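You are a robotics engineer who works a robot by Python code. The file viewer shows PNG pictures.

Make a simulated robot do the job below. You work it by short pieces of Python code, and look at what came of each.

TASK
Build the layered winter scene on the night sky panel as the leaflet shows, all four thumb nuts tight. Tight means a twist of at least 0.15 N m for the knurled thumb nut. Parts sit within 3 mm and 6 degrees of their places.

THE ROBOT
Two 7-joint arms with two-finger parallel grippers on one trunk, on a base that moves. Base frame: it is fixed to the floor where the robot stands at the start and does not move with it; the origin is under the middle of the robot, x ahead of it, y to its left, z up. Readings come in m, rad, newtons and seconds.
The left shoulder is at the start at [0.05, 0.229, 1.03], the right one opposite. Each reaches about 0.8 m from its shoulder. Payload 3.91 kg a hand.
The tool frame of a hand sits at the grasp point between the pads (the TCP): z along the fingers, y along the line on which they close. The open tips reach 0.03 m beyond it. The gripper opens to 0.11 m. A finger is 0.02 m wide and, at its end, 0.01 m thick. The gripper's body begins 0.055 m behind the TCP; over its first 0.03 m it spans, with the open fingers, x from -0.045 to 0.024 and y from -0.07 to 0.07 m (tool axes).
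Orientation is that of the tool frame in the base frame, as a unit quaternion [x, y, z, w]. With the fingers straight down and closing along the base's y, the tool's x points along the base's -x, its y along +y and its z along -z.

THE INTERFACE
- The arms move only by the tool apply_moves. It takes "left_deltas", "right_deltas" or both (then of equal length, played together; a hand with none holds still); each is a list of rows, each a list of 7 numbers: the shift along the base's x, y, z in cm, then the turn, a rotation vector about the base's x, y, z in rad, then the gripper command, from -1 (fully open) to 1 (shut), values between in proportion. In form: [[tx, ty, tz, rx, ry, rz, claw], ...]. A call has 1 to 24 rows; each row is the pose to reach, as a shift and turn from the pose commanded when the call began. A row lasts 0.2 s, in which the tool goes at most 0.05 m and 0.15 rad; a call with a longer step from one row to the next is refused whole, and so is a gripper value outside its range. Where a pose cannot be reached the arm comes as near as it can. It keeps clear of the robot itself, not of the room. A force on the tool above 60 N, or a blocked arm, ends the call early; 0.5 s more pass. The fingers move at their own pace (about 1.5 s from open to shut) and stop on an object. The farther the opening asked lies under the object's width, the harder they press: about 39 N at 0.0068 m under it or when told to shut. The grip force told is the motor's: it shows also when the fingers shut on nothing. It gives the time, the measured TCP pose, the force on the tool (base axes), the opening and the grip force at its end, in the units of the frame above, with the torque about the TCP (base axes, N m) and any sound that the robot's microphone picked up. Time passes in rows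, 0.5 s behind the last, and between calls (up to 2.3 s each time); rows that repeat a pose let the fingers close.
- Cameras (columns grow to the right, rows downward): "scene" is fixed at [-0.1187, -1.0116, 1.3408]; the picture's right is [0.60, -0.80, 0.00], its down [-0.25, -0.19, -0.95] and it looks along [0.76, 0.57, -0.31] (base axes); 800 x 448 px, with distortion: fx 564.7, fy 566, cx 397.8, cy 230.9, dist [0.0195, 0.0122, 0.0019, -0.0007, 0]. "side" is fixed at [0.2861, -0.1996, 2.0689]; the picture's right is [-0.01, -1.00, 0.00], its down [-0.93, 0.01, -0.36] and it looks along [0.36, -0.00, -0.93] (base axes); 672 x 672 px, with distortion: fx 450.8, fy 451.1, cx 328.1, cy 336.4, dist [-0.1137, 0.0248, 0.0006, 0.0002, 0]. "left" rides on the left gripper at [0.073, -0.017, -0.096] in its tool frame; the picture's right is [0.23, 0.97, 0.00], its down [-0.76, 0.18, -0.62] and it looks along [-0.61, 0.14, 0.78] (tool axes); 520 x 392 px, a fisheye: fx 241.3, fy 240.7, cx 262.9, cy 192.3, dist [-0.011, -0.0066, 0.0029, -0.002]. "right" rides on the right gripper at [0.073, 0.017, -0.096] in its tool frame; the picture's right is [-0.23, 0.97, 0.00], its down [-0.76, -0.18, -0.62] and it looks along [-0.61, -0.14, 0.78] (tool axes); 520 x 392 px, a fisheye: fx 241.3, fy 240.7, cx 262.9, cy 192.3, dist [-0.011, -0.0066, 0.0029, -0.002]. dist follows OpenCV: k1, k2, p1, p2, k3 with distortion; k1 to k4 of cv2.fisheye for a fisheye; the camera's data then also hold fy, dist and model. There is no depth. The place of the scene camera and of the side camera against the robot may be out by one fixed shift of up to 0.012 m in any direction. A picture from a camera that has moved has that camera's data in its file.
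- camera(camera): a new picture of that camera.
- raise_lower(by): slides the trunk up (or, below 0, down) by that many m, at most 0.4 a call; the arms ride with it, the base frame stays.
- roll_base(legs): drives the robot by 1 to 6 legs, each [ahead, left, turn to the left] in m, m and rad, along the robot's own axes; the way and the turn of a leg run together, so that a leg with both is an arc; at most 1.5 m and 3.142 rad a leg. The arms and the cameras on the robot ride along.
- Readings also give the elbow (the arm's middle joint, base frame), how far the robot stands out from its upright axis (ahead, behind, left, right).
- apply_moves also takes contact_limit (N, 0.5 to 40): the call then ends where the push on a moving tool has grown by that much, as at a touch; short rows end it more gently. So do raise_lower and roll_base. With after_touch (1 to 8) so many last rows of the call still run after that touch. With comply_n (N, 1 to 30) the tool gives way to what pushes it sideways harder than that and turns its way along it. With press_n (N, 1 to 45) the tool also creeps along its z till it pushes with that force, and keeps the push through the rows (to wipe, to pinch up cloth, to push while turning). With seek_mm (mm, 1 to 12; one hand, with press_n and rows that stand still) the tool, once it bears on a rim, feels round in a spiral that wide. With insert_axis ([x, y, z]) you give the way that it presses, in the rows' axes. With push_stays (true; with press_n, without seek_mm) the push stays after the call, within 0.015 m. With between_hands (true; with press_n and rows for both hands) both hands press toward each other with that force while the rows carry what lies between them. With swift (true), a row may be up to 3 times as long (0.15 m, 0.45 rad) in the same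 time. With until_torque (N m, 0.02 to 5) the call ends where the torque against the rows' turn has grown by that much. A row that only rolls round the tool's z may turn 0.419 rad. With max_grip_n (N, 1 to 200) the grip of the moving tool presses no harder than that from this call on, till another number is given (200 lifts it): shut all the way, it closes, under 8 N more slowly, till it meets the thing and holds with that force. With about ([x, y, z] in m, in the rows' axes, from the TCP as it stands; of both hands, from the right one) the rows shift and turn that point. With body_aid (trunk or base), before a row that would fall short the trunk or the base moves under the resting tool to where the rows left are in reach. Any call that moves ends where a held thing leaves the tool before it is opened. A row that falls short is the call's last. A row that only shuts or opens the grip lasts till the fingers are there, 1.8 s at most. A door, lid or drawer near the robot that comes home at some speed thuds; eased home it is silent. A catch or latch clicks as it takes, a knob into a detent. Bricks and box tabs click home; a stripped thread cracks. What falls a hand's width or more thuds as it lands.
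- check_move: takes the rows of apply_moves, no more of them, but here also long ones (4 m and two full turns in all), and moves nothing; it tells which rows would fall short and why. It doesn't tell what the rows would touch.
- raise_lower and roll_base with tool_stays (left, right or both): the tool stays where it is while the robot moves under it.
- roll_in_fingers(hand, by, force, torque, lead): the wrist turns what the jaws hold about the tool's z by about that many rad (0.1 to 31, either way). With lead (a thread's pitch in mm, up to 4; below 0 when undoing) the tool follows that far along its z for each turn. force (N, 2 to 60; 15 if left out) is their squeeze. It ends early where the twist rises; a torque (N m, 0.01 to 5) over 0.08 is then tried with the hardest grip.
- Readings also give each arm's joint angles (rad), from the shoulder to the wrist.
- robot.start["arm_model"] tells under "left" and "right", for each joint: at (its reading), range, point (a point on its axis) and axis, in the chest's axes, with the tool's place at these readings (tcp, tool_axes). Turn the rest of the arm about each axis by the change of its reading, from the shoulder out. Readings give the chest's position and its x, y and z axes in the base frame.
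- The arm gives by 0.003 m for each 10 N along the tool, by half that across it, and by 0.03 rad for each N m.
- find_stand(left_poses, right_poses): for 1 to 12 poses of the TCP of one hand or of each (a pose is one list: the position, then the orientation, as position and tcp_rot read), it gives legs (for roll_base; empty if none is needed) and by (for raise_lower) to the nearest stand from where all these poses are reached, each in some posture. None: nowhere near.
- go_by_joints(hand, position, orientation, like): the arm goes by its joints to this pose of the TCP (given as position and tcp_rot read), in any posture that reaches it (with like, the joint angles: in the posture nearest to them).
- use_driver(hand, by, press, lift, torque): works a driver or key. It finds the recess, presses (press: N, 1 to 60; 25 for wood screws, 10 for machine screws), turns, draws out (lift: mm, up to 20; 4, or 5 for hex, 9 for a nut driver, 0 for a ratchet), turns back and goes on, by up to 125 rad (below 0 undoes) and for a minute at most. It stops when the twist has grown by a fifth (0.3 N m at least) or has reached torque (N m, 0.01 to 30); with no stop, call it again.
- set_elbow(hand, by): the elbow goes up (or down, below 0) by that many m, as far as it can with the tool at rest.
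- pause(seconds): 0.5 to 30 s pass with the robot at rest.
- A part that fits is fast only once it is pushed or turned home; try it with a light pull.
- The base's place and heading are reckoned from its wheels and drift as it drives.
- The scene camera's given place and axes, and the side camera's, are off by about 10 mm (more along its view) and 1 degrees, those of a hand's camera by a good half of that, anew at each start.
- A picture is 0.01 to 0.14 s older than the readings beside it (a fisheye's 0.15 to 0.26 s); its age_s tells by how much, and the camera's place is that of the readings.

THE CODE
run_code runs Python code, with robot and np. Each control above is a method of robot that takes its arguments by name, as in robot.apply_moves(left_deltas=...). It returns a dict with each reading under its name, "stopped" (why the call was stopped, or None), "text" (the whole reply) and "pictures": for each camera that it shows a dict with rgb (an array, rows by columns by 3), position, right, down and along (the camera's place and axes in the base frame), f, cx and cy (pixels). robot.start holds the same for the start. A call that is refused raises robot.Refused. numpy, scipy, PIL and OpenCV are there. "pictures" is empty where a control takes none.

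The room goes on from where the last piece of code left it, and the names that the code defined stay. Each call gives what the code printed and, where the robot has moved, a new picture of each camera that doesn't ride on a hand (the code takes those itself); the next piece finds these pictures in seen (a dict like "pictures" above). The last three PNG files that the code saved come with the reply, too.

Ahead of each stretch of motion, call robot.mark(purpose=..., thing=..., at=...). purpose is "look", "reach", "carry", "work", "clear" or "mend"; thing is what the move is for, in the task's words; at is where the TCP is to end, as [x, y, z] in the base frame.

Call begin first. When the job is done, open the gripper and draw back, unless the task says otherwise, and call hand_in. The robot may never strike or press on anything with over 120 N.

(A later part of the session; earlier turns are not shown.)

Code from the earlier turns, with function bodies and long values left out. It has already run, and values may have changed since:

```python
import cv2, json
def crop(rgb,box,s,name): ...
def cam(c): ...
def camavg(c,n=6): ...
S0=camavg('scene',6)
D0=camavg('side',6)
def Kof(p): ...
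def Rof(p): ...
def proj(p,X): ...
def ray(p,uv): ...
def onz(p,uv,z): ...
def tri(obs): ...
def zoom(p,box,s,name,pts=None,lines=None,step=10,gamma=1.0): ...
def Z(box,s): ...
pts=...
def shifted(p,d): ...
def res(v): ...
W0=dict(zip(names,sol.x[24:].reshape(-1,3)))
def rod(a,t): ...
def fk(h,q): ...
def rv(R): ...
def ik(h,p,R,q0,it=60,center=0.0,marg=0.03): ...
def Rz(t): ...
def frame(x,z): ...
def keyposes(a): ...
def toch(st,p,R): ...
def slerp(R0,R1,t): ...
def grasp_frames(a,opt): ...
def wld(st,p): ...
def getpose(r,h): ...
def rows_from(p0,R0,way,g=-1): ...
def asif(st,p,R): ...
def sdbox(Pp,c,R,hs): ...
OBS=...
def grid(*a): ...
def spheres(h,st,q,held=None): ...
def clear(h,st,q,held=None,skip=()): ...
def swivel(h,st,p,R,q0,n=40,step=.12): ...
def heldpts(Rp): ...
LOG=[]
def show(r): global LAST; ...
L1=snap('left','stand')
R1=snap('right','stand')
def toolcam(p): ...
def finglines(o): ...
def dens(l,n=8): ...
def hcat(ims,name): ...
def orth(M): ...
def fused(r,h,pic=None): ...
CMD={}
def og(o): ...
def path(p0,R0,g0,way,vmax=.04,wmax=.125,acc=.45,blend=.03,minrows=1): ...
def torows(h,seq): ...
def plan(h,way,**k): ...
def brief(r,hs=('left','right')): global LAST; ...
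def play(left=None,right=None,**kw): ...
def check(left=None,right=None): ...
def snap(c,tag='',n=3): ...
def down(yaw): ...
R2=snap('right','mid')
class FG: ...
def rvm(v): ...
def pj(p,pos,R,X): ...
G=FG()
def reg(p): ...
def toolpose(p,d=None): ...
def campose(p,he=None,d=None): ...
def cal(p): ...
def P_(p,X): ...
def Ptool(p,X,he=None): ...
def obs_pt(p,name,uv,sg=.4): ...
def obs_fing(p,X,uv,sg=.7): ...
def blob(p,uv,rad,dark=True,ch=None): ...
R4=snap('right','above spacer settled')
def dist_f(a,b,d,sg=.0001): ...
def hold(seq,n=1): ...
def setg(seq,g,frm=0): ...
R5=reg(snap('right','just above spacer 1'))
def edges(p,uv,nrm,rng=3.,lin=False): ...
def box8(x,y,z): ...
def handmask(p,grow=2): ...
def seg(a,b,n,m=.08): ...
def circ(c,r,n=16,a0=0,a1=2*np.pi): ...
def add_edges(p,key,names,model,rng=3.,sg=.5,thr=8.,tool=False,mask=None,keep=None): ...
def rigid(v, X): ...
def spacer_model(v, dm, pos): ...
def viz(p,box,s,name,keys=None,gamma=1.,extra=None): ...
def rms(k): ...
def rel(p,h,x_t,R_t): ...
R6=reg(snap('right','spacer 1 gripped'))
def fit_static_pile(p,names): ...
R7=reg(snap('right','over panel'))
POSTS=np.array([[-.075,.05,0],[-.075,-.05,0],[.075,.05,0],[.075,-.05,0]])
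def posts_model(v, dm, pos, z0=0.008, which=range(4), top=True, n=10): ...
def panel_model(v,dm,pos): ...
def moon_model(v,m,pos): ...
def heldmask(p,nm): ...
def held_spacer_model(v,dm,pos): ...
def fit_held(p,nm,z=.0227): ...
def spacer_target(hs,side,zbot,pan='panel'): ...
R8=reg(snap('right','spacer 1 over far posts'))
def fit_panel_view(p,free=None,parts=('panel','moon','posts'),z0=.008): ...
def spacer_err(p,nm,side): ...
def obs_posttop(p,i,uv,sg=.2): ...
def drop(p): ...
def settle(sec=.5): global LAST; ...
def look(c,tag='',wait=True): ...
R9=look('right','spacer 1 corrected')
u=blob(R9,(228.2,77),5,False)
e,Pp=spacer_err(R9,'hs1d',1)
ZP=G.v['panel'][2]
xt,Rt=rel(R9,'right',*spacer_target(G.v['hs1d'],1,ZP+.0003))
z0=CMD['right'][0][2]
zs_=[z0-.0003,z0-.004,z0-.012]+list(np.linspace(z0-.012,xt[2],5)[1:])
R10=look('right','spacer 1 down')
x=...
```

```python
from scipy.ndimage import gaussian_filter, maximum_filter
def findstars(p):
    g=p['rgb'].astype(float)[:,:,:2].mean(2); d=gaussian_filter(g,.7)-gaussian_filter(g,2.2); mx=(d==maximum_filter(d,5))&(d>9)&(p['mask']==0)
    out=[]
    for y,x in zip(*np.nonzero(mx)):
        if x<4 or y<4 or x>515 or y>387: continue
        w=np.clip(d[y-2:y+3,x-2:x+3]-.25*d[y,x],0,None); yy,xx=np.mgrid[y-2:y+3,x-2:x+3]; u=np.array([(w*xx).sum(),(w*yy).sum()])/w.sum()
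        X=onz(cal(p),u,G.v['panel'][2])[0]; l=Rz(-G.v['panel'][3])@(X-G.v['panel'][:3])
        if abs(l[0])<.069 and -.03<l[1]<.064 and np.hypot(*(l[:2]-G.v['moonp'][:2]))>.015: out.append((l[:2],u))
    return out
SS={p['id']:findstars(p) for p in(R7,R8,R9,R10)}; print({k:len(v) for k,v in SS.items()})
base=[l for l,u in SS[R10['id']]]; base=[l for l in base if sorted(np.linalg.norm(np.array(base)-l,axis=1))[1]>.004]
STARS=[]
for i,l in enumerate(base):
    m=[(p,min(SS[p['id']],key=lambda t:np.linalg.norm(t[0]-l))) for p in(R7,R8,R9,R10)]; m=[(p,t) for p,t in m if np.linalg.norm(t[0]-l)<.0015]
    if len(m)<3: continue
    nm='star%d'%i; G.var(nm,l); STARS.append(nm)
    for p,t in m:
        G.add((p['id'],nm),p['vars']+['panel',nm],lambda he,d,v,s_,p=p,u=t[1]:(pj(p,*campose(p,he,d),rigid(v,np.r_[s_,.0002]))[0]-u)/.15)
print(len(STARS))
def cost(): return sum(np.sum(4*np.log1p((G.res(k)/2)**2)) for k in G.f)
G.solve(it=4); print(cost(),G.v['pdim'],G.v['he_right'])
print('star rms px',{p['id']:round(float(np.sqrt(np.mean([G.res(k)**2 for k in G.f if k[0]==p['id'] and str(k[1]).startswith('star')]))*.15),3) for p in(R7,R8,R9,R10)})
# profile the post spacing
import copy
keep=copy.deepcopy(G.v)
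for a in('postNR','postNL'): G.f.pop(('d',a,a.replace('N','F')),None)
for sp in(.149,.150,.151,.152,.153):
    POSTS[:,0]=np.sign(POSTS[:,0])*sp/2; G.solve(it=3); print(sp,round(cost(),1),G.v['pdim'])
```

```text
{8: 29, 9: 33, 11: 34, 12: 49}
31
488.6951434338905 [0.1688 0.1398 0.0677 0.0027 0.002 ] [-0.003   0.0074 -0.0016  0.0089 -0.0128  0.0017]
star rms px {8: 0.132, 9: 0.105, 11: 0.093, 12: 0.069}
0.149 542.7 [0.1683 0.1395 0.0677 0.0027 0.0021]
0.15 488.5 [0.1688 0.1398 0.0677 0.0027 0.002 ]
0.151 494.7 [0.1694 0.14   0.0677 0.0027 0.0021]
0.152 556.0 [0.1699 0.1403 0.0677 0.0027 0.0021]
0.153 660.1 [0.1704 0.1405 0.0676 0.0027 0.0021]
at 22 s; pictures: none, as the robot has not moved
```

```python
POSTS[:,0]=np.sign(POSTS[:,0])*.075; G.solve(it=3)
def layer_local(dm,parts):   # dm: W,H,thick,hole r,window half width,top bar ; returns points(n,2,3), outward normals
    W,H=dm[0]/2,dm[1]/2; X=[];N=[]
    def add(S,n): X.append(S); N.append(np.ones((len(S),1))*np.array(n,float) if np.ndim(n)==1 else n)
    for k in parts:
        if k=='top': add(seg([-W,H,0],[W,H,0],16,.03),[0,1,0])
        if k=='bot': add(seg([-W,-H,0],[W,-H,0],16,.03),[0,-1,0])
        if k=='left': add(seg([-W,-H,0],[-W,H,0],14,.04),[-1,0,0])
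        if k=='right': add(seg([W,-H,0],[W,H,0],14,.04),[1,0,0])
        if k=='leftU': add(seg([-W,.02,0],[-W,H,0],6),[-1,0,0])
        if k=='rightU': add(seg([W,.02,0],[W,H,0],6),[1,0,0])
        if k=='wtop': add(seg([-dm[4],H-dm[5],0],[dm[4],H-dm[5],0],12),[0,-1,0])
        if k=='wleft': add(seg([-dm[4],.025,0],[-dm[4],H-dm[5],0],4,.15),[1,0,0])
        if k=='wright': add(seg([dm[4],.025,0],[dm[4],H-dm[5],0],4,.15),[-1,0,0])
        if k[0]=='h':
            c=np.array([-.075 if k[2]=='L' else .075,.05 if k[1]=='T' else -.05,0]); S=circ(c,dm[3],12); add(S,(c-S[:,0])/dm[3])
    return np.concatenate(X),np.concatenate(N)
def plate(x,R,dm,pos,parts,thick=None):
    X,N=layer_local(dm,parts); c=R.T@(pos-x); vis=((c-X[:,0])*N).sum(1)>0
    X=X.copy(); X[:,:,2]=(np.where(vis,-1,1)*np.sign(c[2])*(dm[2] if thick is None else thick)/2)[:,None]
    return X@R.T+x
RSTAND=np.array([[0,-1,0],[0,0,1],[-1,0,0.]]).T
def standpose(v):  # x,y,zbottom,yaw,lean
    R=Rz(v[3])@rvm([0,v[4],0])@RSTAND; return v[:3]+R@[0,.068,0],R
LAY=['teal','green','white','blue','red','brown']
G.var('ldim',[.17,.136,.003,.0036,.065,.012],[.001,.002,.0005,.0002,.003,.003])
G.var('zmat',[.807],.004)
off=G.v['pan_NL']-W0['pan_NL']
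for i,n in enumerate(LAY):
    c=(W0['teal_BL']+W0['teal_BR'])/2+off+Rz(.108)@[.0417*i,0,0]; G.var('L'+n,[c[0],c[1],.807,.108,0],[.01,.01,.004,.02,.02])
    G.add(('tie','L'+n),['L'+n,'zmat'],lambda v,z:(v[2:3]-z)/.0002)
G.add(('tie','zmat'),['s1','zmat'],lambda v,z:(v[2:3]-.04-z)/.0007)
def outline(n):
    x,R=standpose(G.v['L'+n]); return dens(np.array([[-.085,-.068,0],[.085,-.068,0],[.085,.068,0],[-.085,.068,0],[-.085,-.068,0]]))@R.T+x
zoom(L1,(120,0,290,140),7,'a.png',lines=[P_(L1,outline(n)) for n in LAY])
zoom(R1,(360,45,475,175),8,'b.png',lines=[P_(R1,outline(n)) for n in LAY])
```

```text
at 22 s; pictures: a.png, b.png
```

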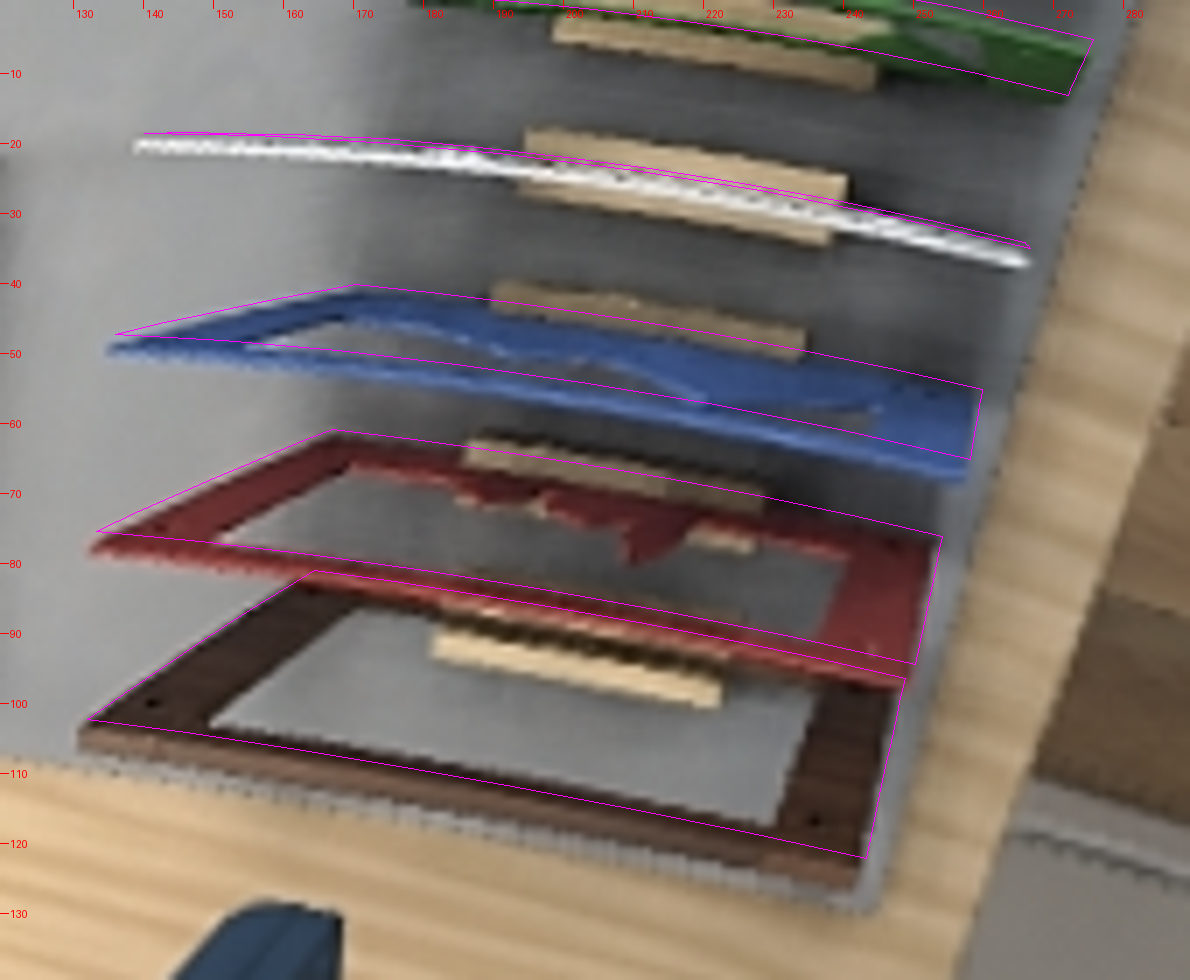

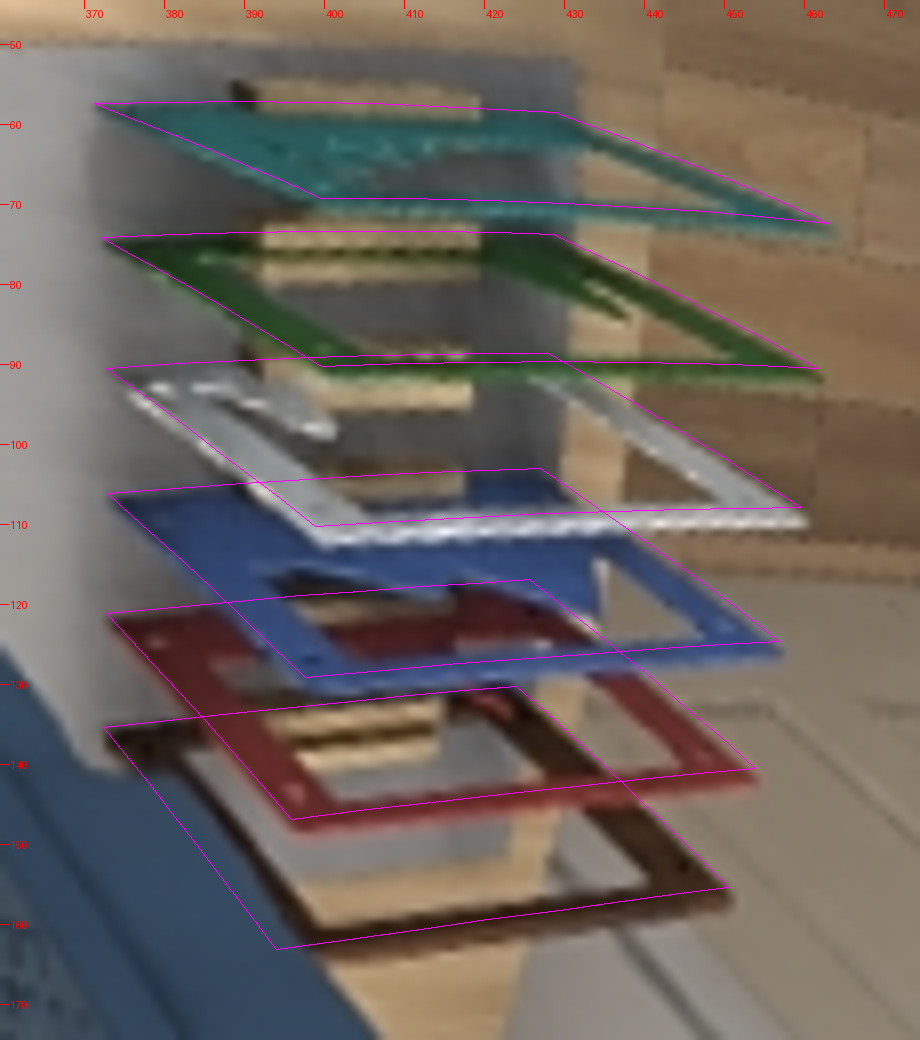

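```python
def obs_corner(p,n,cn,uv,sg=.6):
    uv=np.array(uv,float); sx=-1 if cn[-1]=='L' else 1; sy=1 if cn[-2]=='T' else -1
    def fn(he,d,v,dm):
        x,R=standpose(v); l=[sx*.075,sy*.05,0] if cn[0]=='h' else [sx*dm[0]/2,sy*dm[1]/2,0]
        return (pj(p,*campose(p,he,d),x+R@l)[0]-uv)/sg
    G.add((p['id'],n+cn),p['vars']+['L'+n,'ldim'],fn)
z7=Z((120,0),7); z8=Z((360,45),8)
for n,cn,uv in [('white','TR',(135,146)),('white','TL',(1030,262)),('blue','TR',(107,351)),('blue','TL',(966,480)),('blue','BR',(350,289)),('blue','BL',(977,397)),('red','TR',(91,549)),('red','TL',(907,683)),('red','BR',(328,433)),('red','BL',(934,542)),('brown','TR',(79,740)),('brown','TL',(857,876)),('green','BL',(1063,103)),('green','TL',(1090,50))]: obs_corner(L1,n,cn,z7(*uv))
for n,cn,uv in [('teal','BR',(95,105)),('teal','TL',(838,236)),('teal','BL',(553,115)),('teal','TR',(325,209)),('green','BR',(103,243)),('green','TL',(825,380)),('green','TR',(323,376)),('green','BL',(550,237)),('white','TL',(808,521)),('white','TR',(320,541)),('blue','TL',(785,655)),('blue','BR',(107,497)),('blue','TR',(310,690)),('red','TL',(760,780)),('red','TR',(295,830)),('red','BR',(108,618)),('brown','TL',(733,903)),('brown','BR',(103,735))]: obs_corner(R1,n,cn,z8(*uv))
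for k,o in pts.items():
    n,cn=k.split('_')
    if n in LAY:
        for p,uv in o:
            if p is D0 or p is S0: obs_corner(p,n,cn,uv,.5)
G.solve(it=5)
for n in ['L'+n for n in LAY]+['ldim','zmat','he_left','he_right','panel']: print(n,G.v[n],(G.sd[n]*1e3).round(1))
AA=.5; DEP=.012
# tool pose in the layer's frame (x right,y up,z front)
def grip_local(a=AA,dep=DEP,v=0.):
    zt=np.array([np.cos(a),-np.sin(a),0]); xt=np.array([np.sin(a),np.cos(a),0]); return np.array([-.085+dep,v,0])-zt*.03,frame(xt,zt)
def layer_grasp(n,back=0.):
    x,R=standpose(G.v['L'+n]); gl,Rl=grip_local(); Rt=R@Rl; return x+R@gl-Rt[:,2]*back,Rt
print(layer_grasp('blue'))
OBS['rack']=((standpose(G.v['Lteal'])[0]+standpose(G.v['Lbrown'])[0])/2,Rz(G.v['Lblue'][3]),np.array([.108,.086,.07]))
OBS['panel']=(G.v['panel'][:3]+[0,0,.025],Rz(G.v['panel'][3]),np.array([.085,.07,.043]))
OBS['table']=(np.array([.9126,-.33,.403]),Rz(.0604),np.array([.27,.785,.404]))
def stand(r=None):
    r=r or LAST; c=np.mean([l['chest position'] for l in LOG[2:]],0); A=np.mean([l['chest axes'] for l in LOG[2:]],0); return (c[0],c[1],np.arctan2(A[0][1],A[0][0]),r['chest position'][2])
st=stand(); print(st)
def simulate(h,seq,q=None,held=None,skip=(),verbose=True,every=1):
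    q=np.array(LAST[h+'_joint angles']) if q is None else q; st=stand(); out=[]
    for i,(p,R,g) in enumerate(seq):
        q,e,Pj=ik(h,*toch(st,p,R),q,marg=0.0); out.append(q)
        if verbose and (i%every==0 or i==len(seq)-1): print(i,p.round(3),q.round(2),round(e,4),wld(st,Pj[3]).round(2),clear(h,st,q,held,skip)[:2])
    return out
xb,Rb=layer_grasp('blue',.06)
sL=plan('left',[(xb+[0,.03,.10],slerp(CMD['left'][1],Rb,.75),og(.026),.06),(xb,Rb,og(.026))]); simulate('left',sL,every=2); print(check(left=sL))
```

```text
Lteal [0.6705 0.3179 0.8078 0.1063 0.0022] [0.8 0.7 0.7 4.8 6.3]
Lgreen [0.7122 0.3216 0.8078 0.1052 0.0036] [0.9 0.7 0.7 5.8 6.5]
Lwhite [0.7547 0.3267 0.8078 0.1081 0.0013] [ 2.7  0.7  0.7  5.7 19.3]
Lblue [0.7954 0.3306 0.8078 0.105  0.0094] [0.9 0.6 0.7 5.  6.3]
Lred [0.837  0.3349 0.8078 0.1054 0.0088] [0.9 0.6 0.7 5.2 6.5]
Lbrown [0.8788 0.3394 0.8078 0.1089 0.0121] [1.3 0.7 0.7 6.1 9. ]
ldim [0.1702 0.138  0.003  0.0036 0.065  0.012 ] [0.4 0.8 0.5 0.2 3.  3. ]
zmat [0.8078] [0.7]
he_left [-0.0009  0.0032  0.004   0.0035  0.0012  0.0041] [0.6 0.5 0.7 2.2 3.2 2.3]
he_right [-0.003   0.0074 -0.0014  0.0091 -0.0129  0.0018] [0.4 0.2 0.5 0.9 1.  1.3]
panel [0.877  0.0567 0.8266 0.0982] [0.3 0.4 0.6 1.4]
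(array([0.7858, 0.4295, 0.8902]), array([[ 0.0584, -0.9944,  0.0875],
       [-0.4759, -0.1048, -0.8732],
       [ 0.8775,  0.0094, -0.4794]]))
(np.float64(0.3418888888888889), np.float64(0.0605), np.float64(0.1399595384666324), 1.1415)
0 [0.809 0.433 1.16 ] [ 1.91  0.76 -1.44  1.24 -1.41  2.01 -2.56] 0.0 [0.55 0.52 1.22] [(0.095, 'wrist', 'shelf'), (0.103, 'fore', 'shelf')]
2 [0.804 0.447 1.134] [ 1.85  0.8  -1.43  1.18 -1.32  2.   -2.43] 0.0 [0.55 0.53 1.21] [(0.129, 'wrist', 'shelf'), (0.137, 'fore', 'shelf')]
4 [0.798 0.462 1.108] [ 1.78  0.84 -1.43  1.11 -1.22  1.99 -2.31] 0.0 [0.54 0.54 1.19] [(0.138, 'fing', 'rack'), (0.177, 'wrist', 'shelf')]
6 [0.793 0.477 1.081] [ 1.7   0.89 -1.42  1.05 -1.12  1.96 -2.2 ] 0.0 [0.53 0.55 1.17] [(0.118, 'fing', 'rack'), (0.187, 'body', 'rack')]
8 [0.788 0.492 1.055] [ 1.62  0.93 -1.41  0.99 -1.01  1.93 -2.1 ] 0.0 [0.53 0.56 1.15] [(0.101, 'fing', 'rack'), (0.169, 'body', 'rack')]
10 [0.783 0.505 1.026] [ 1.52  0.98 -1.4   0.94 -0.89  1.87 -2.  ] 0.0 [0.51 0.56 1.14] [(0.088, 'fing', 'rack'), (0.16, 'body', 'rack')]
12 [0.781 0.501 0.983] [ 1.38  1.02 -1.39  0.96 -0.75  1.75 -1.89] 0.0 [0.5  0.57 1.11] [(0.061, 'fing', 'rack'), (0.137, 'body', 'rack')]
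14 [0.781 0.486 0.931] [ 1.22  1.05 -1.39  1.   -0.62  1.58 -1.82] 0.0 [0.48 0.57 1.09] [(0.042, 'fing', 'rack'), (0.106, 'fing', 'table')]
15 [0.781 0.482 0.919] [ 1.19  1.05 -1.39  1.01 -0.58  1.54 -1.81] 0.0 [0.48 0.57 1.08] [(0.038, 'fing', 'rack'), (0.094, 'fing', 'table')]
every row is in reach
at 22 s; pictures: scene, side
```

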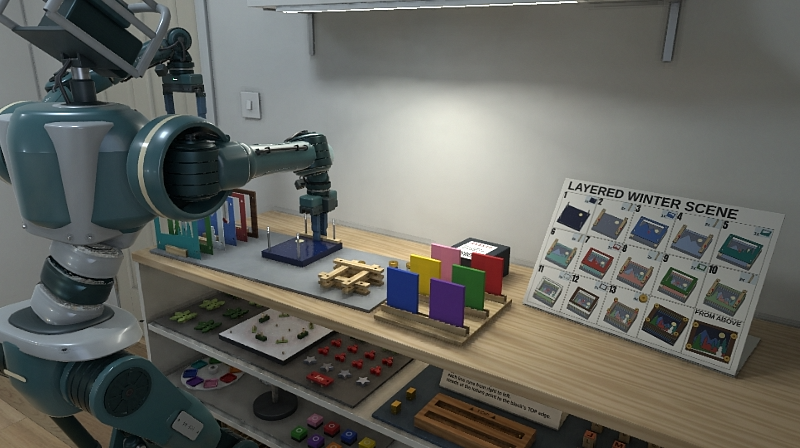

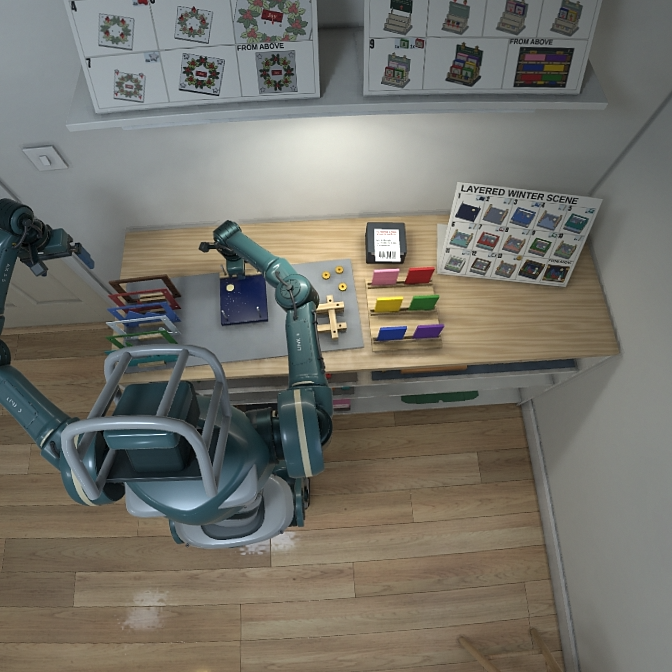

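```python
OSP=og(.034)
def release_right(thing,g=OSP):
    robot.mark(purpose='clear',thing=thing,at=[float(v) for v in CMD['right'][0]])
    play(right=[(CMD['right'][0],CMD['right'][1],g)])
def spacer_grasp(nm,along_x=False):
    v=G.v[nm]; yaw=v[3]
    return v[:3]+[0,0,.0232],down(yaw)
def fetch_spacer(nm,thing,stop_above=None,rise=.94):
    xg,Rg_=spacer_grasp(nm); p0,R0=CMD['right']
    robot.mark(purpose='reach',thing=thing,at=[float(v) for v in xg])
    end=xg+[0,0,stop_above or 0]
    way=[(np.r_[p0[:2],rise+.012],R0,OSP,.02),(np.r_[xg[:2],max(end[2]+.05,.93)],Rg_,OSP,.04),(end,Rg_,OSP)]
    s=plan('right',way,vmax=.038)
    # ease the last centimetre
    s=s[:-1]+[(end+(s[-2][0]-end)*.3,Rg_,OSP),s[-1]]
    t=check(right=s); assert 'every row' in t,t
    if stop_above is None: s=s+[s[-1],(xg,Rg_,1.)]
    return play(right=s)
release_right('first spacer')
fetch_spacer('s2','second spacer')
Ra=look('right','spacer 2 gripped')
fit_static_pile(Ra,[('s3',0),('s4',0)])
x,R=toolpose(Ra); l=R.T@(G.v['s2'][:3]-x); print('in tool',l,'tool-cmd',x-CMD['right'][0])
fit_held(Ra,'hs2',l[2])
zoom(Ra,(60,0,460,260),3.5,'a.png',step=20)
```

```text
t 23.1 stopped None chest z 1.1415
  right [0.9505 0.0635 0.8592] err mm [ 0.  -0.1  0. ] mrad [0. 0. 0.] F [0.4, -0.2, 0.3] T [0.01, -0.02, 0.02] open 0.0342 0.1 
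     q [1.524, 0.103, -1.883, 0.771, -1.37, 1.318, -0.874] elb [0.7287, -0.1269, 1.1201]
  * left_mean force [-0.05, -0.1, -0.27]
  * right_mean force [0.22, -0.13, 0.06]
  * right joints allow a turn about the tool's z of [3.84, -2.094]
t 27.3 stopped None chest z 1.1426
  right [ 0.8278 -0.1803  0.869 ] err mm [-1.1  0.3 -1. ] mrad [-7.1  1.   4.8] F [-0.5, 0.7, -0.6] T [-0.02, 0.02, 0.02] open 0.017 19.5 
     q [1.698, 1.019, -2.005, 1.784, -1.574, 1.244, -0.794] elb [0.6361, -0.3865, 1.1572]
  * left_mean force [0.03, -0.15, -0.23]
  * right_mean force [-0.17, -0.21, -0.03]
  * right joints allow a turn about the tool's z of [3.665, -2.094]
in tool [-0.0001 -0.0004  0.0225] tool-cmd [ 0.0004  0.0002 -0.0007]
hs2 [-0.0001 -0.      0.0224  0.0004  0.0001] [0.1 0.1 0.4 2.1 3.8] (29, 0.32)
at 28 s; pictures: scene, side, a.png
```

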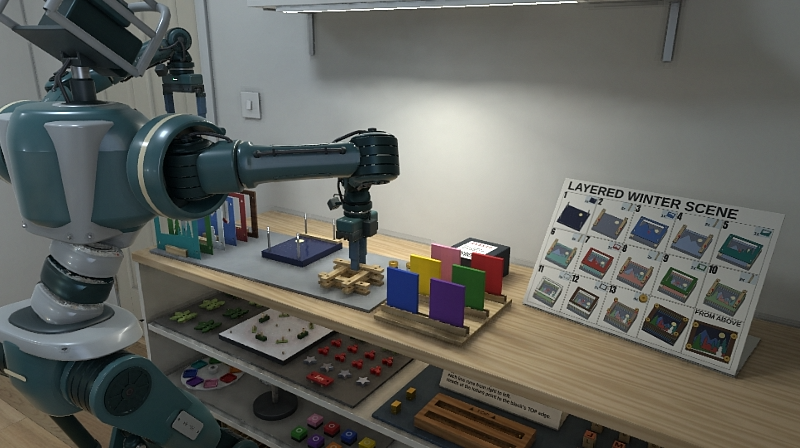

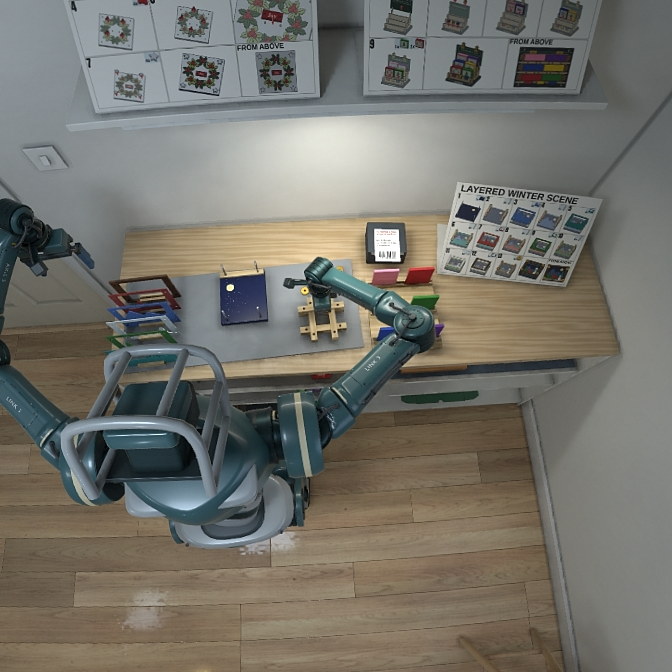

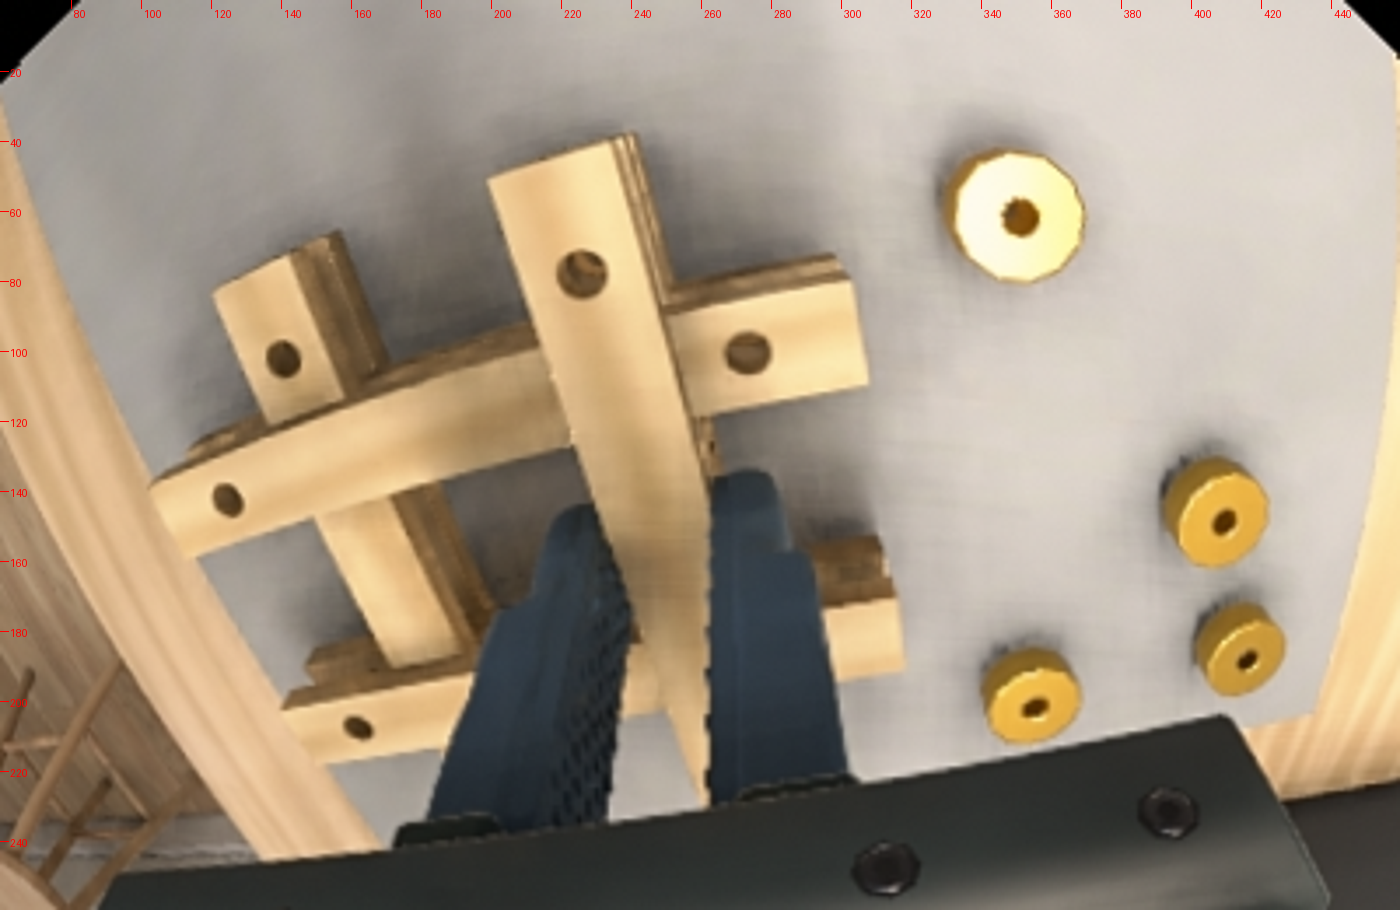

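```python
NUTS=['nutA','nut','nutC','nutD']
def add_nuts(p,names=NUTS,sg=.3):
    m=handmask(p)
    for k in names:
        u=P_(p,G.v[k])[0]; ui=u.round().astype(int)
        if 8<ui[0]<511 and 8<ui[1]<383 and not m[ui[1]-7:ui[1]+8,ui[0]-7:ui[0]+8].any():
            dist=np.linalg.norm(G.v[k]-campose(p)[0]); b=blob(p,u,1.+241*.004/dist)
            if np.linalg.norm(b-u)<3: obs_pt(p,k,b,sg)
add_nuts(Ra); add_nuts(R6); G.solve(it=2)
def add_stars(p):
    S_=findstars(p); n=0
    for nm in STARS:
        if not S_: break
        t=min(S_,key=lambda t:np.linalg.norm(t[0]-G.v[nm]))
        if np.linalg.norm(t[0]-G.v[nm])<.0012:
            G.add((p['id'],nm),p['vars']+['panel',nm],lambda he,d,v,s_,p=p,u=t[1]:(pj(p,*campose(p,he,d),rigid(v,np.r_[s_,.0002]))[0]-u)/.15); n+=1
    return n
def carry_spacer(hs,side,thing,zfinal):
    ZT=G.v['panel'][2]+G.v['pdim'][2]
    xt,Rt=spacer_target(G.v[hs],side,ZT+.004); p0,R0=CMD['right']
    robot.mark(purpose='carry',thing=thing,at=[float(xt[0]),float(xt[1]),float(zfinal+.031)])
    zc=xt[2]+.016
    s=plan('right',[(np.r_[p0[:2],p0[2]+.045],R0,1.,.03),(np.r_[p0[:2]+(xt[:2]-p0[:2])*.3,zc+.004],slerp(R0,Rt,.6),1.,.04),(np.r_[xt[:2],zc],Rt,1.,.014),(xt,Rt,1.)],vmax=.038)
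    s=s[:-1]+[(xt+(s[-2][0]-xt)*.3,Rt,1.),s[-1]]
    t=check(right=s); assert 'every row' in t,t
    return play(right=s)
def top_obs(p,i):
    u0=P_(p,rigid(G.v['panel'],POSTS[i]+[0,0,G.v['pdim'][2]]))[0]; u=blob(p,u0,5,False); return u0,u
carry_spacer('hs2',-1,'second spacer onto the near posts',.8266)
Rb_=look('right','spacer 2 over near posts'); fit_held(Rb_,'hs2b',G.v['hs2'][2]); Rb_['mask']=heldmask(Rb_,'hs2b')
def placed_spacer_mask(p,m,side,ztop,zbot):
    v=G.v['panel']
    for y0,y1 in zip(np.linspace(-.069,.069,9),np.linspace(-.069,.069,9)[1:]):
        X=rigid(v,grid([side*.075-.0105,side*.075+.0105],[y0,y1],[zbot,ztop])); cv2.fillConvexPoly(m,cv2.convexHull(P_(p,X).round().astype(np.int32)),1)
m0=Rb_['mask'].copy(); placed_spacer_mask(Rb_,Rb_['mask'],1,.008,0)
fit_panel_view(Rb_,parts=('panel','moon')); print(add_stars(Rb_)); m1=Rb_['mask']; Rb_['mask']=m0; fit_panel_view(Rb_,parts=('posts',),z0=.015)
print(top_obs(Rb_,0)); e,Pp=spacer_err(Rb_,'hs2b',-1)
hcat([viz(Rb_,(180,0,450,240),4,None,extra=P_(Rb_,Pp)),zoom(Rb_,(205,58,245,98),12,None,pts=P_(Rb_,Pp))],'a.png')
```

```text
t 30.2 stopped None chest z 1.1423
  right [0.8025 0.0505 0.9268] err mm [ 0.3  1.1 -1.9] mrad [-2.8 -0.1  3.3] F [0.9, 0.6, -0.8] T [0.03, 0.04, -0.02] open 0.017 18.8 
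     q [1.752, 0.429, -1.876, 1.696, -1.435, 1.328, -0.309] elb [0.7232, -0.2323, 1.1887]
  * right joints allow a turn about the tool's z of [3.316, -2.618]
hs2b [-0.0001 -0.      0.0225  0.0006 -0.0005] [0.1 0.1 0.4 2.1 3.8] (29, 0.39)
[('hs2b', (29, 0.39)), ('panel', (24, 0.98)), ('moon', (20, 0.35))] tool-cmd mm [-0.2   0.69 -0.65] [0.24 0.18 0.34 1.16 1.15 1.09]
24
[('hs2b', (29, 0.39)), ('panel', (24, 1.14)), ('moon', (20, 0.33)), ('posts', (52, 0.88))] tool-cmd mm [ 0.14  0.57 -1.22] [0.11 0.12 0.17 1.02 1.11 0.59]
(array([229.0161,  74.6839]), array([233.3442,  70.8717]))
hole-post mm [[-0.12, 0.37, 2.47], [0.49, 0.43, 3.02]]
at 31 s; pictures: scene, side, a.png
```

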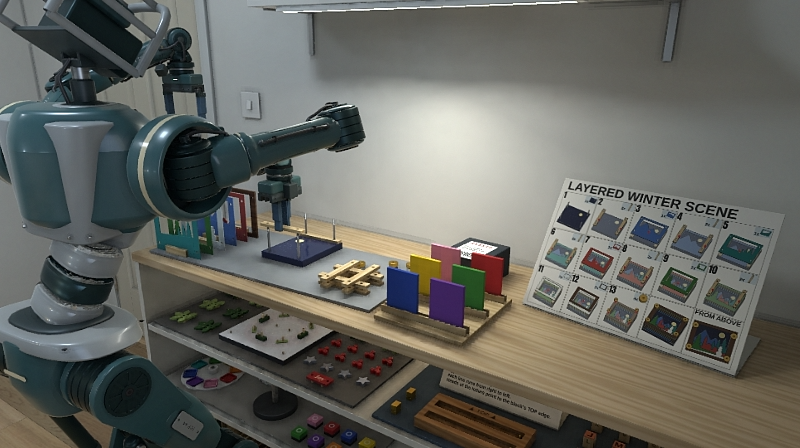

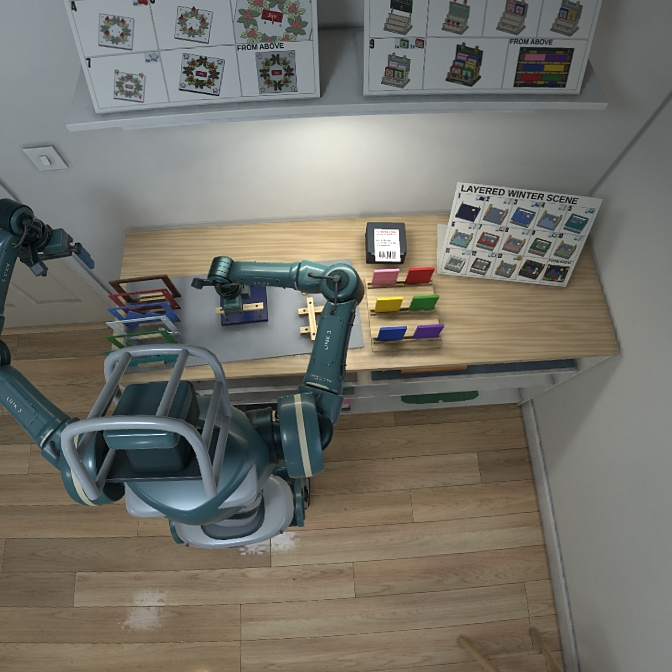

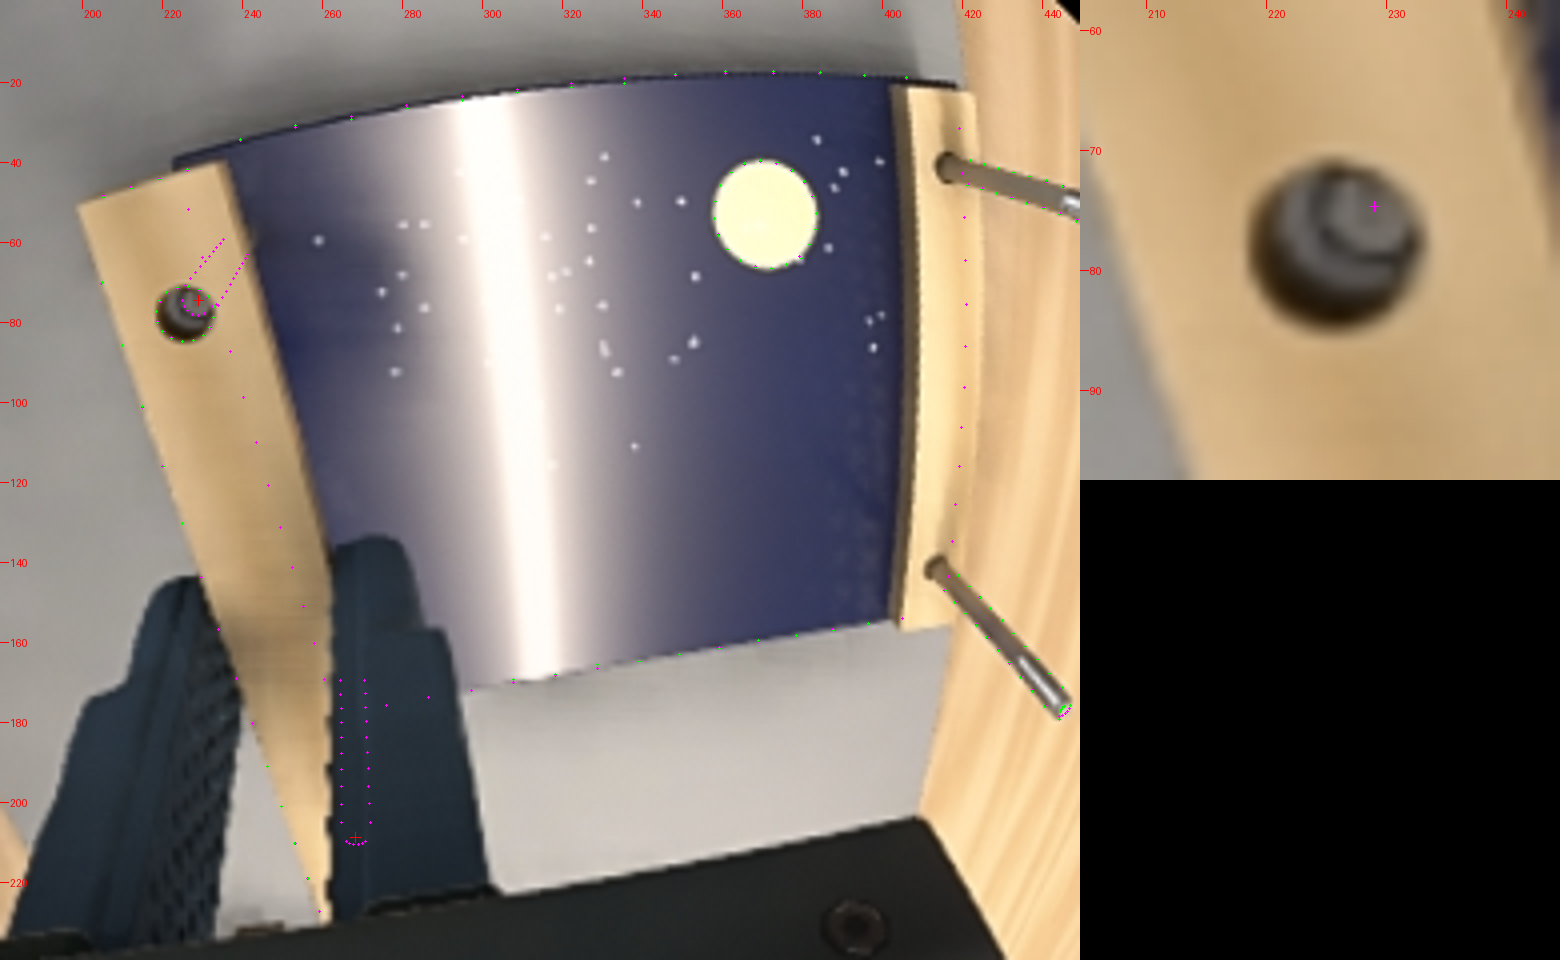

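```python
obs_posttop(Rb_,0,(228.6,74.8),.4); G.solve(it=2); spacer_err(Rb_,'hs2b',-1)
def lower_spacer(p,hs,side,zseat,gap=.0010):
    xt,Rt=rel(p,'right',*spacer_target(G.v[hs],side,zseat+gap)); z0=CMD['right'][0][2]
    zs_=[z0-.0008,z0-.005]+list(np.linspace(z0-.005,xt[2],max(2,int((z0-xt[2])/.016)+2))[1:])
    r=play(right=[(np.r_[xt[:2],z],Rt,1.) for z in zs_],contact_limit=4)
    left=CMD['right'][0][2]-xt[2]; print('left to go mm',round(left*1e3,1)); return r,left
r,left=lower_spacer(Rb_,'hs2b',-1,G.v['panel'][2])
Rc_=look('right','spacer 2 down'); print(LAST['right_mean force'],LAST['right_wrist_torque'])
zoom(Rc_,(150,0,520,260),3.5,'a.png',step=20)
```

```text
hole-post mm [[-0.07, 0.41, 2.53], [0.52, 0.47, 3.05]]
t 34.0 stopped None chest z 1.1423
  right [0.8011 0.0491 0.8591] err mm [-1.   0.3 -0.1] mrad [-1.9  1.1  2.1] F [1.3, -0.4, 1.0] T [-0.01, -0.04, 0.02] open 0.017 18.4 
     q [1.627, 0.41, -1.937, 1.656, -1.543, 1.222, -0.295] elb [0.7283, -0.2242, 1.1506]
  * right joints allow a turn about the tool's z of [3.316, -2.618]
left to go mm 0.0
[0.07, -0.05, 1.16] [0.01, -0.07, -0.03]
at 34 s; pictures: scene, side, a.png
```

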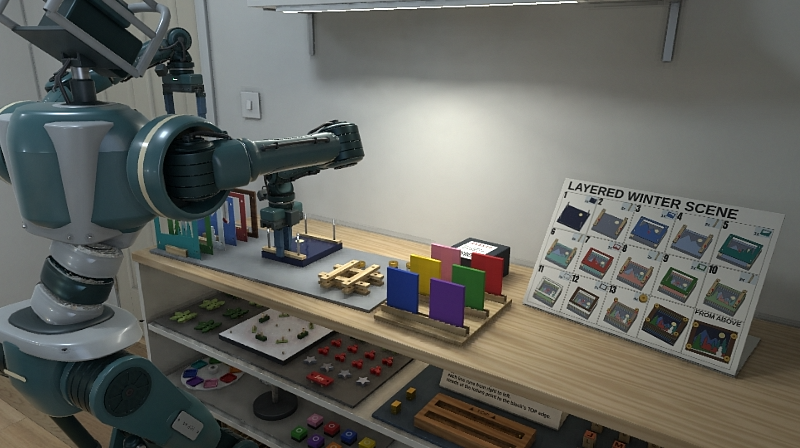

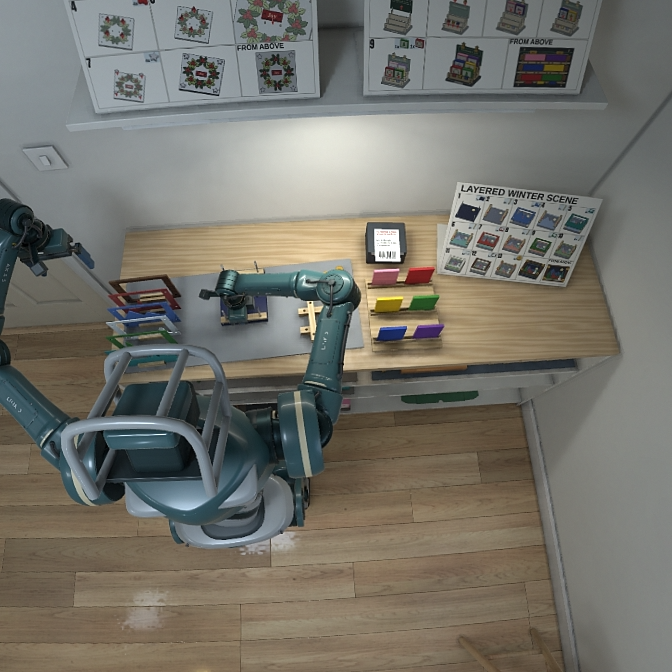

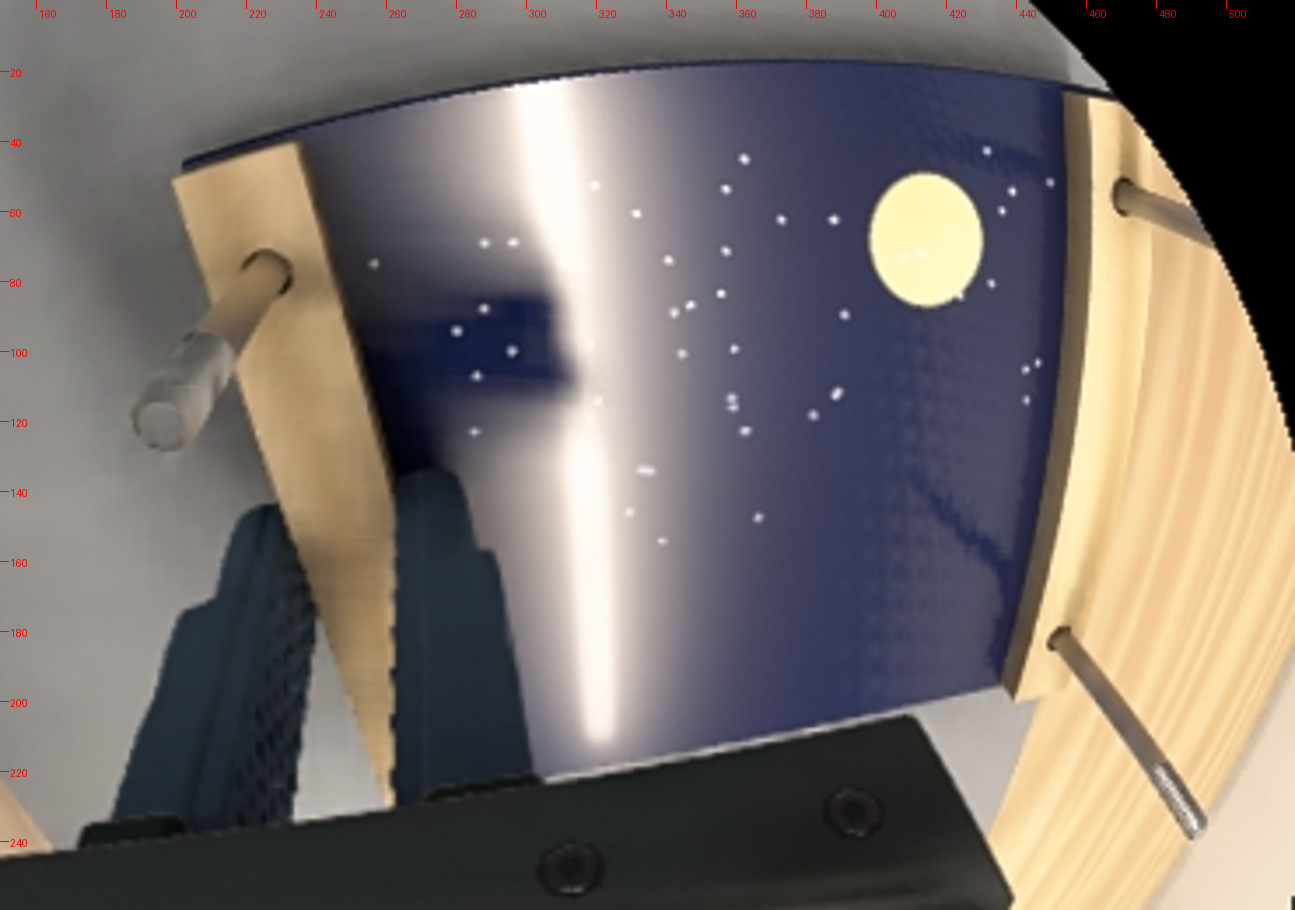

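```python
G.var('hs2c',G.v['hs2b']); Rc_['mask']=heldmask(Rc_,'hs2c'); m0=Rc_['mask'].copy(); placed_spacer_mask(Rc_,Rc_['mask'],1,.008,0)
fit_panel_view(Rc_,parts=('panel','moon')); print(add_stars(Rc_)); Rc_['mask']=m0; fit_panel_view(Rc_,parts=('posts',),z0=.015)
x,R=toolpose(Rc_); print('tool above panel',x[2]-G.v['panel'][2])
release_right('second spacer')
fetch_spacer('s3','third spacer')
Rd=look('right','spacer 3 gripped')
zoom(Rd,(0,0,520,260),2.8,'a.png',step=20)
q=np.array(R1['q'])
for pa,pb in [(R1,R2),(R2,R4),(R4,R5)]:
    q=np.array(pa['q'])
    qs=simulate('right',[(pa['cmd'][0]+(pb['cmd'][0]-pa['cmd'][0])*t,slerp(pa['cmd'][1],pb['cmd'][1],t),0) for t in np.linspace(0,1,12)],q,verbose=False); print(qs[-1].round(2),pb['q'])
```

```text
[('panel', (15, 1.14)), ('moon', (20, 0.47))] tool-cmd mm [-0.12  0.5   0.13] [0.22 0.12 0.33 1.18 1.17 1.06]
29
[('panel', (15, 1.53)), ('moon', (20, 0.58)), ('posts', (40, 0.9))] tool-cmd mm [ 0.1   0.27 -0.27] [0.03 0.05 0.11 0.79 0.96 0.48]
tool above panel 0.032311064635649145
t 35.0 stopped None chest z 1.1423
  right [0.8015 0.0489 0.8591] err mm [-0.6  0.1 -0.1] mrad [-3.4  2.4  0.8] F [-2.8, -0.3, 3.2] T [-0.04, 0.01, -0.02] open 0.0338 0.0 
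     q [1.627, 0.41, -1.939, 1.66, -1.545, 1.222, -0.29] elb [0.7283, -0.2242, 1.1506]
  * left_mean force [-0.22, 0.4, -0.06]
  * right_mean force [-2.14, -0.39, 2.25]
  * right joints allow a turn about the tool's z of [3.316, -2.618]
t 40.1 stopped None chest z 1.1398
  right [ 0.7961 -0.1536  0.8614] err mm [ 0.4  0.4 -0.6] mrad [2.  0.1 2.3] F [0.3, 0.3, 0.0] T [0.02, -0.02, -0.02] open 0.0174 12.4 
     q [1.669, 1.023, -1.986, 1.918, -1.635, 1.241, -2.215] elb [0.6326, -0.3877, 1.1512]
  * left_mean force [0.1, 0.05, -0.19]
  * right_mean force [0.13, -0.23, -0.05]
  * right joints allow a turn about the tool's z of [5.236, -0.698]
[ 1.96  0.99 -1.62  1.95 -1.27  1.74 -1.36] [ 2.107  0.988 -1.812  1.957 -1.222  1.653 -1.391]
[ 1.97  1.22 -2.01  2.09 -1.49  1.45 -0.71] [ 1.97   1.227 -2.011  2.098 -1.485  1.45  -0.707]
[ 1.83  1.17 -2.08  2.04 -1.61  1.28 -0.69] [ 1.808  1.178 -2.061  2.046 -1.611  1.29  -0.693]
at 41 s; pictures: scene, side, a.png
```

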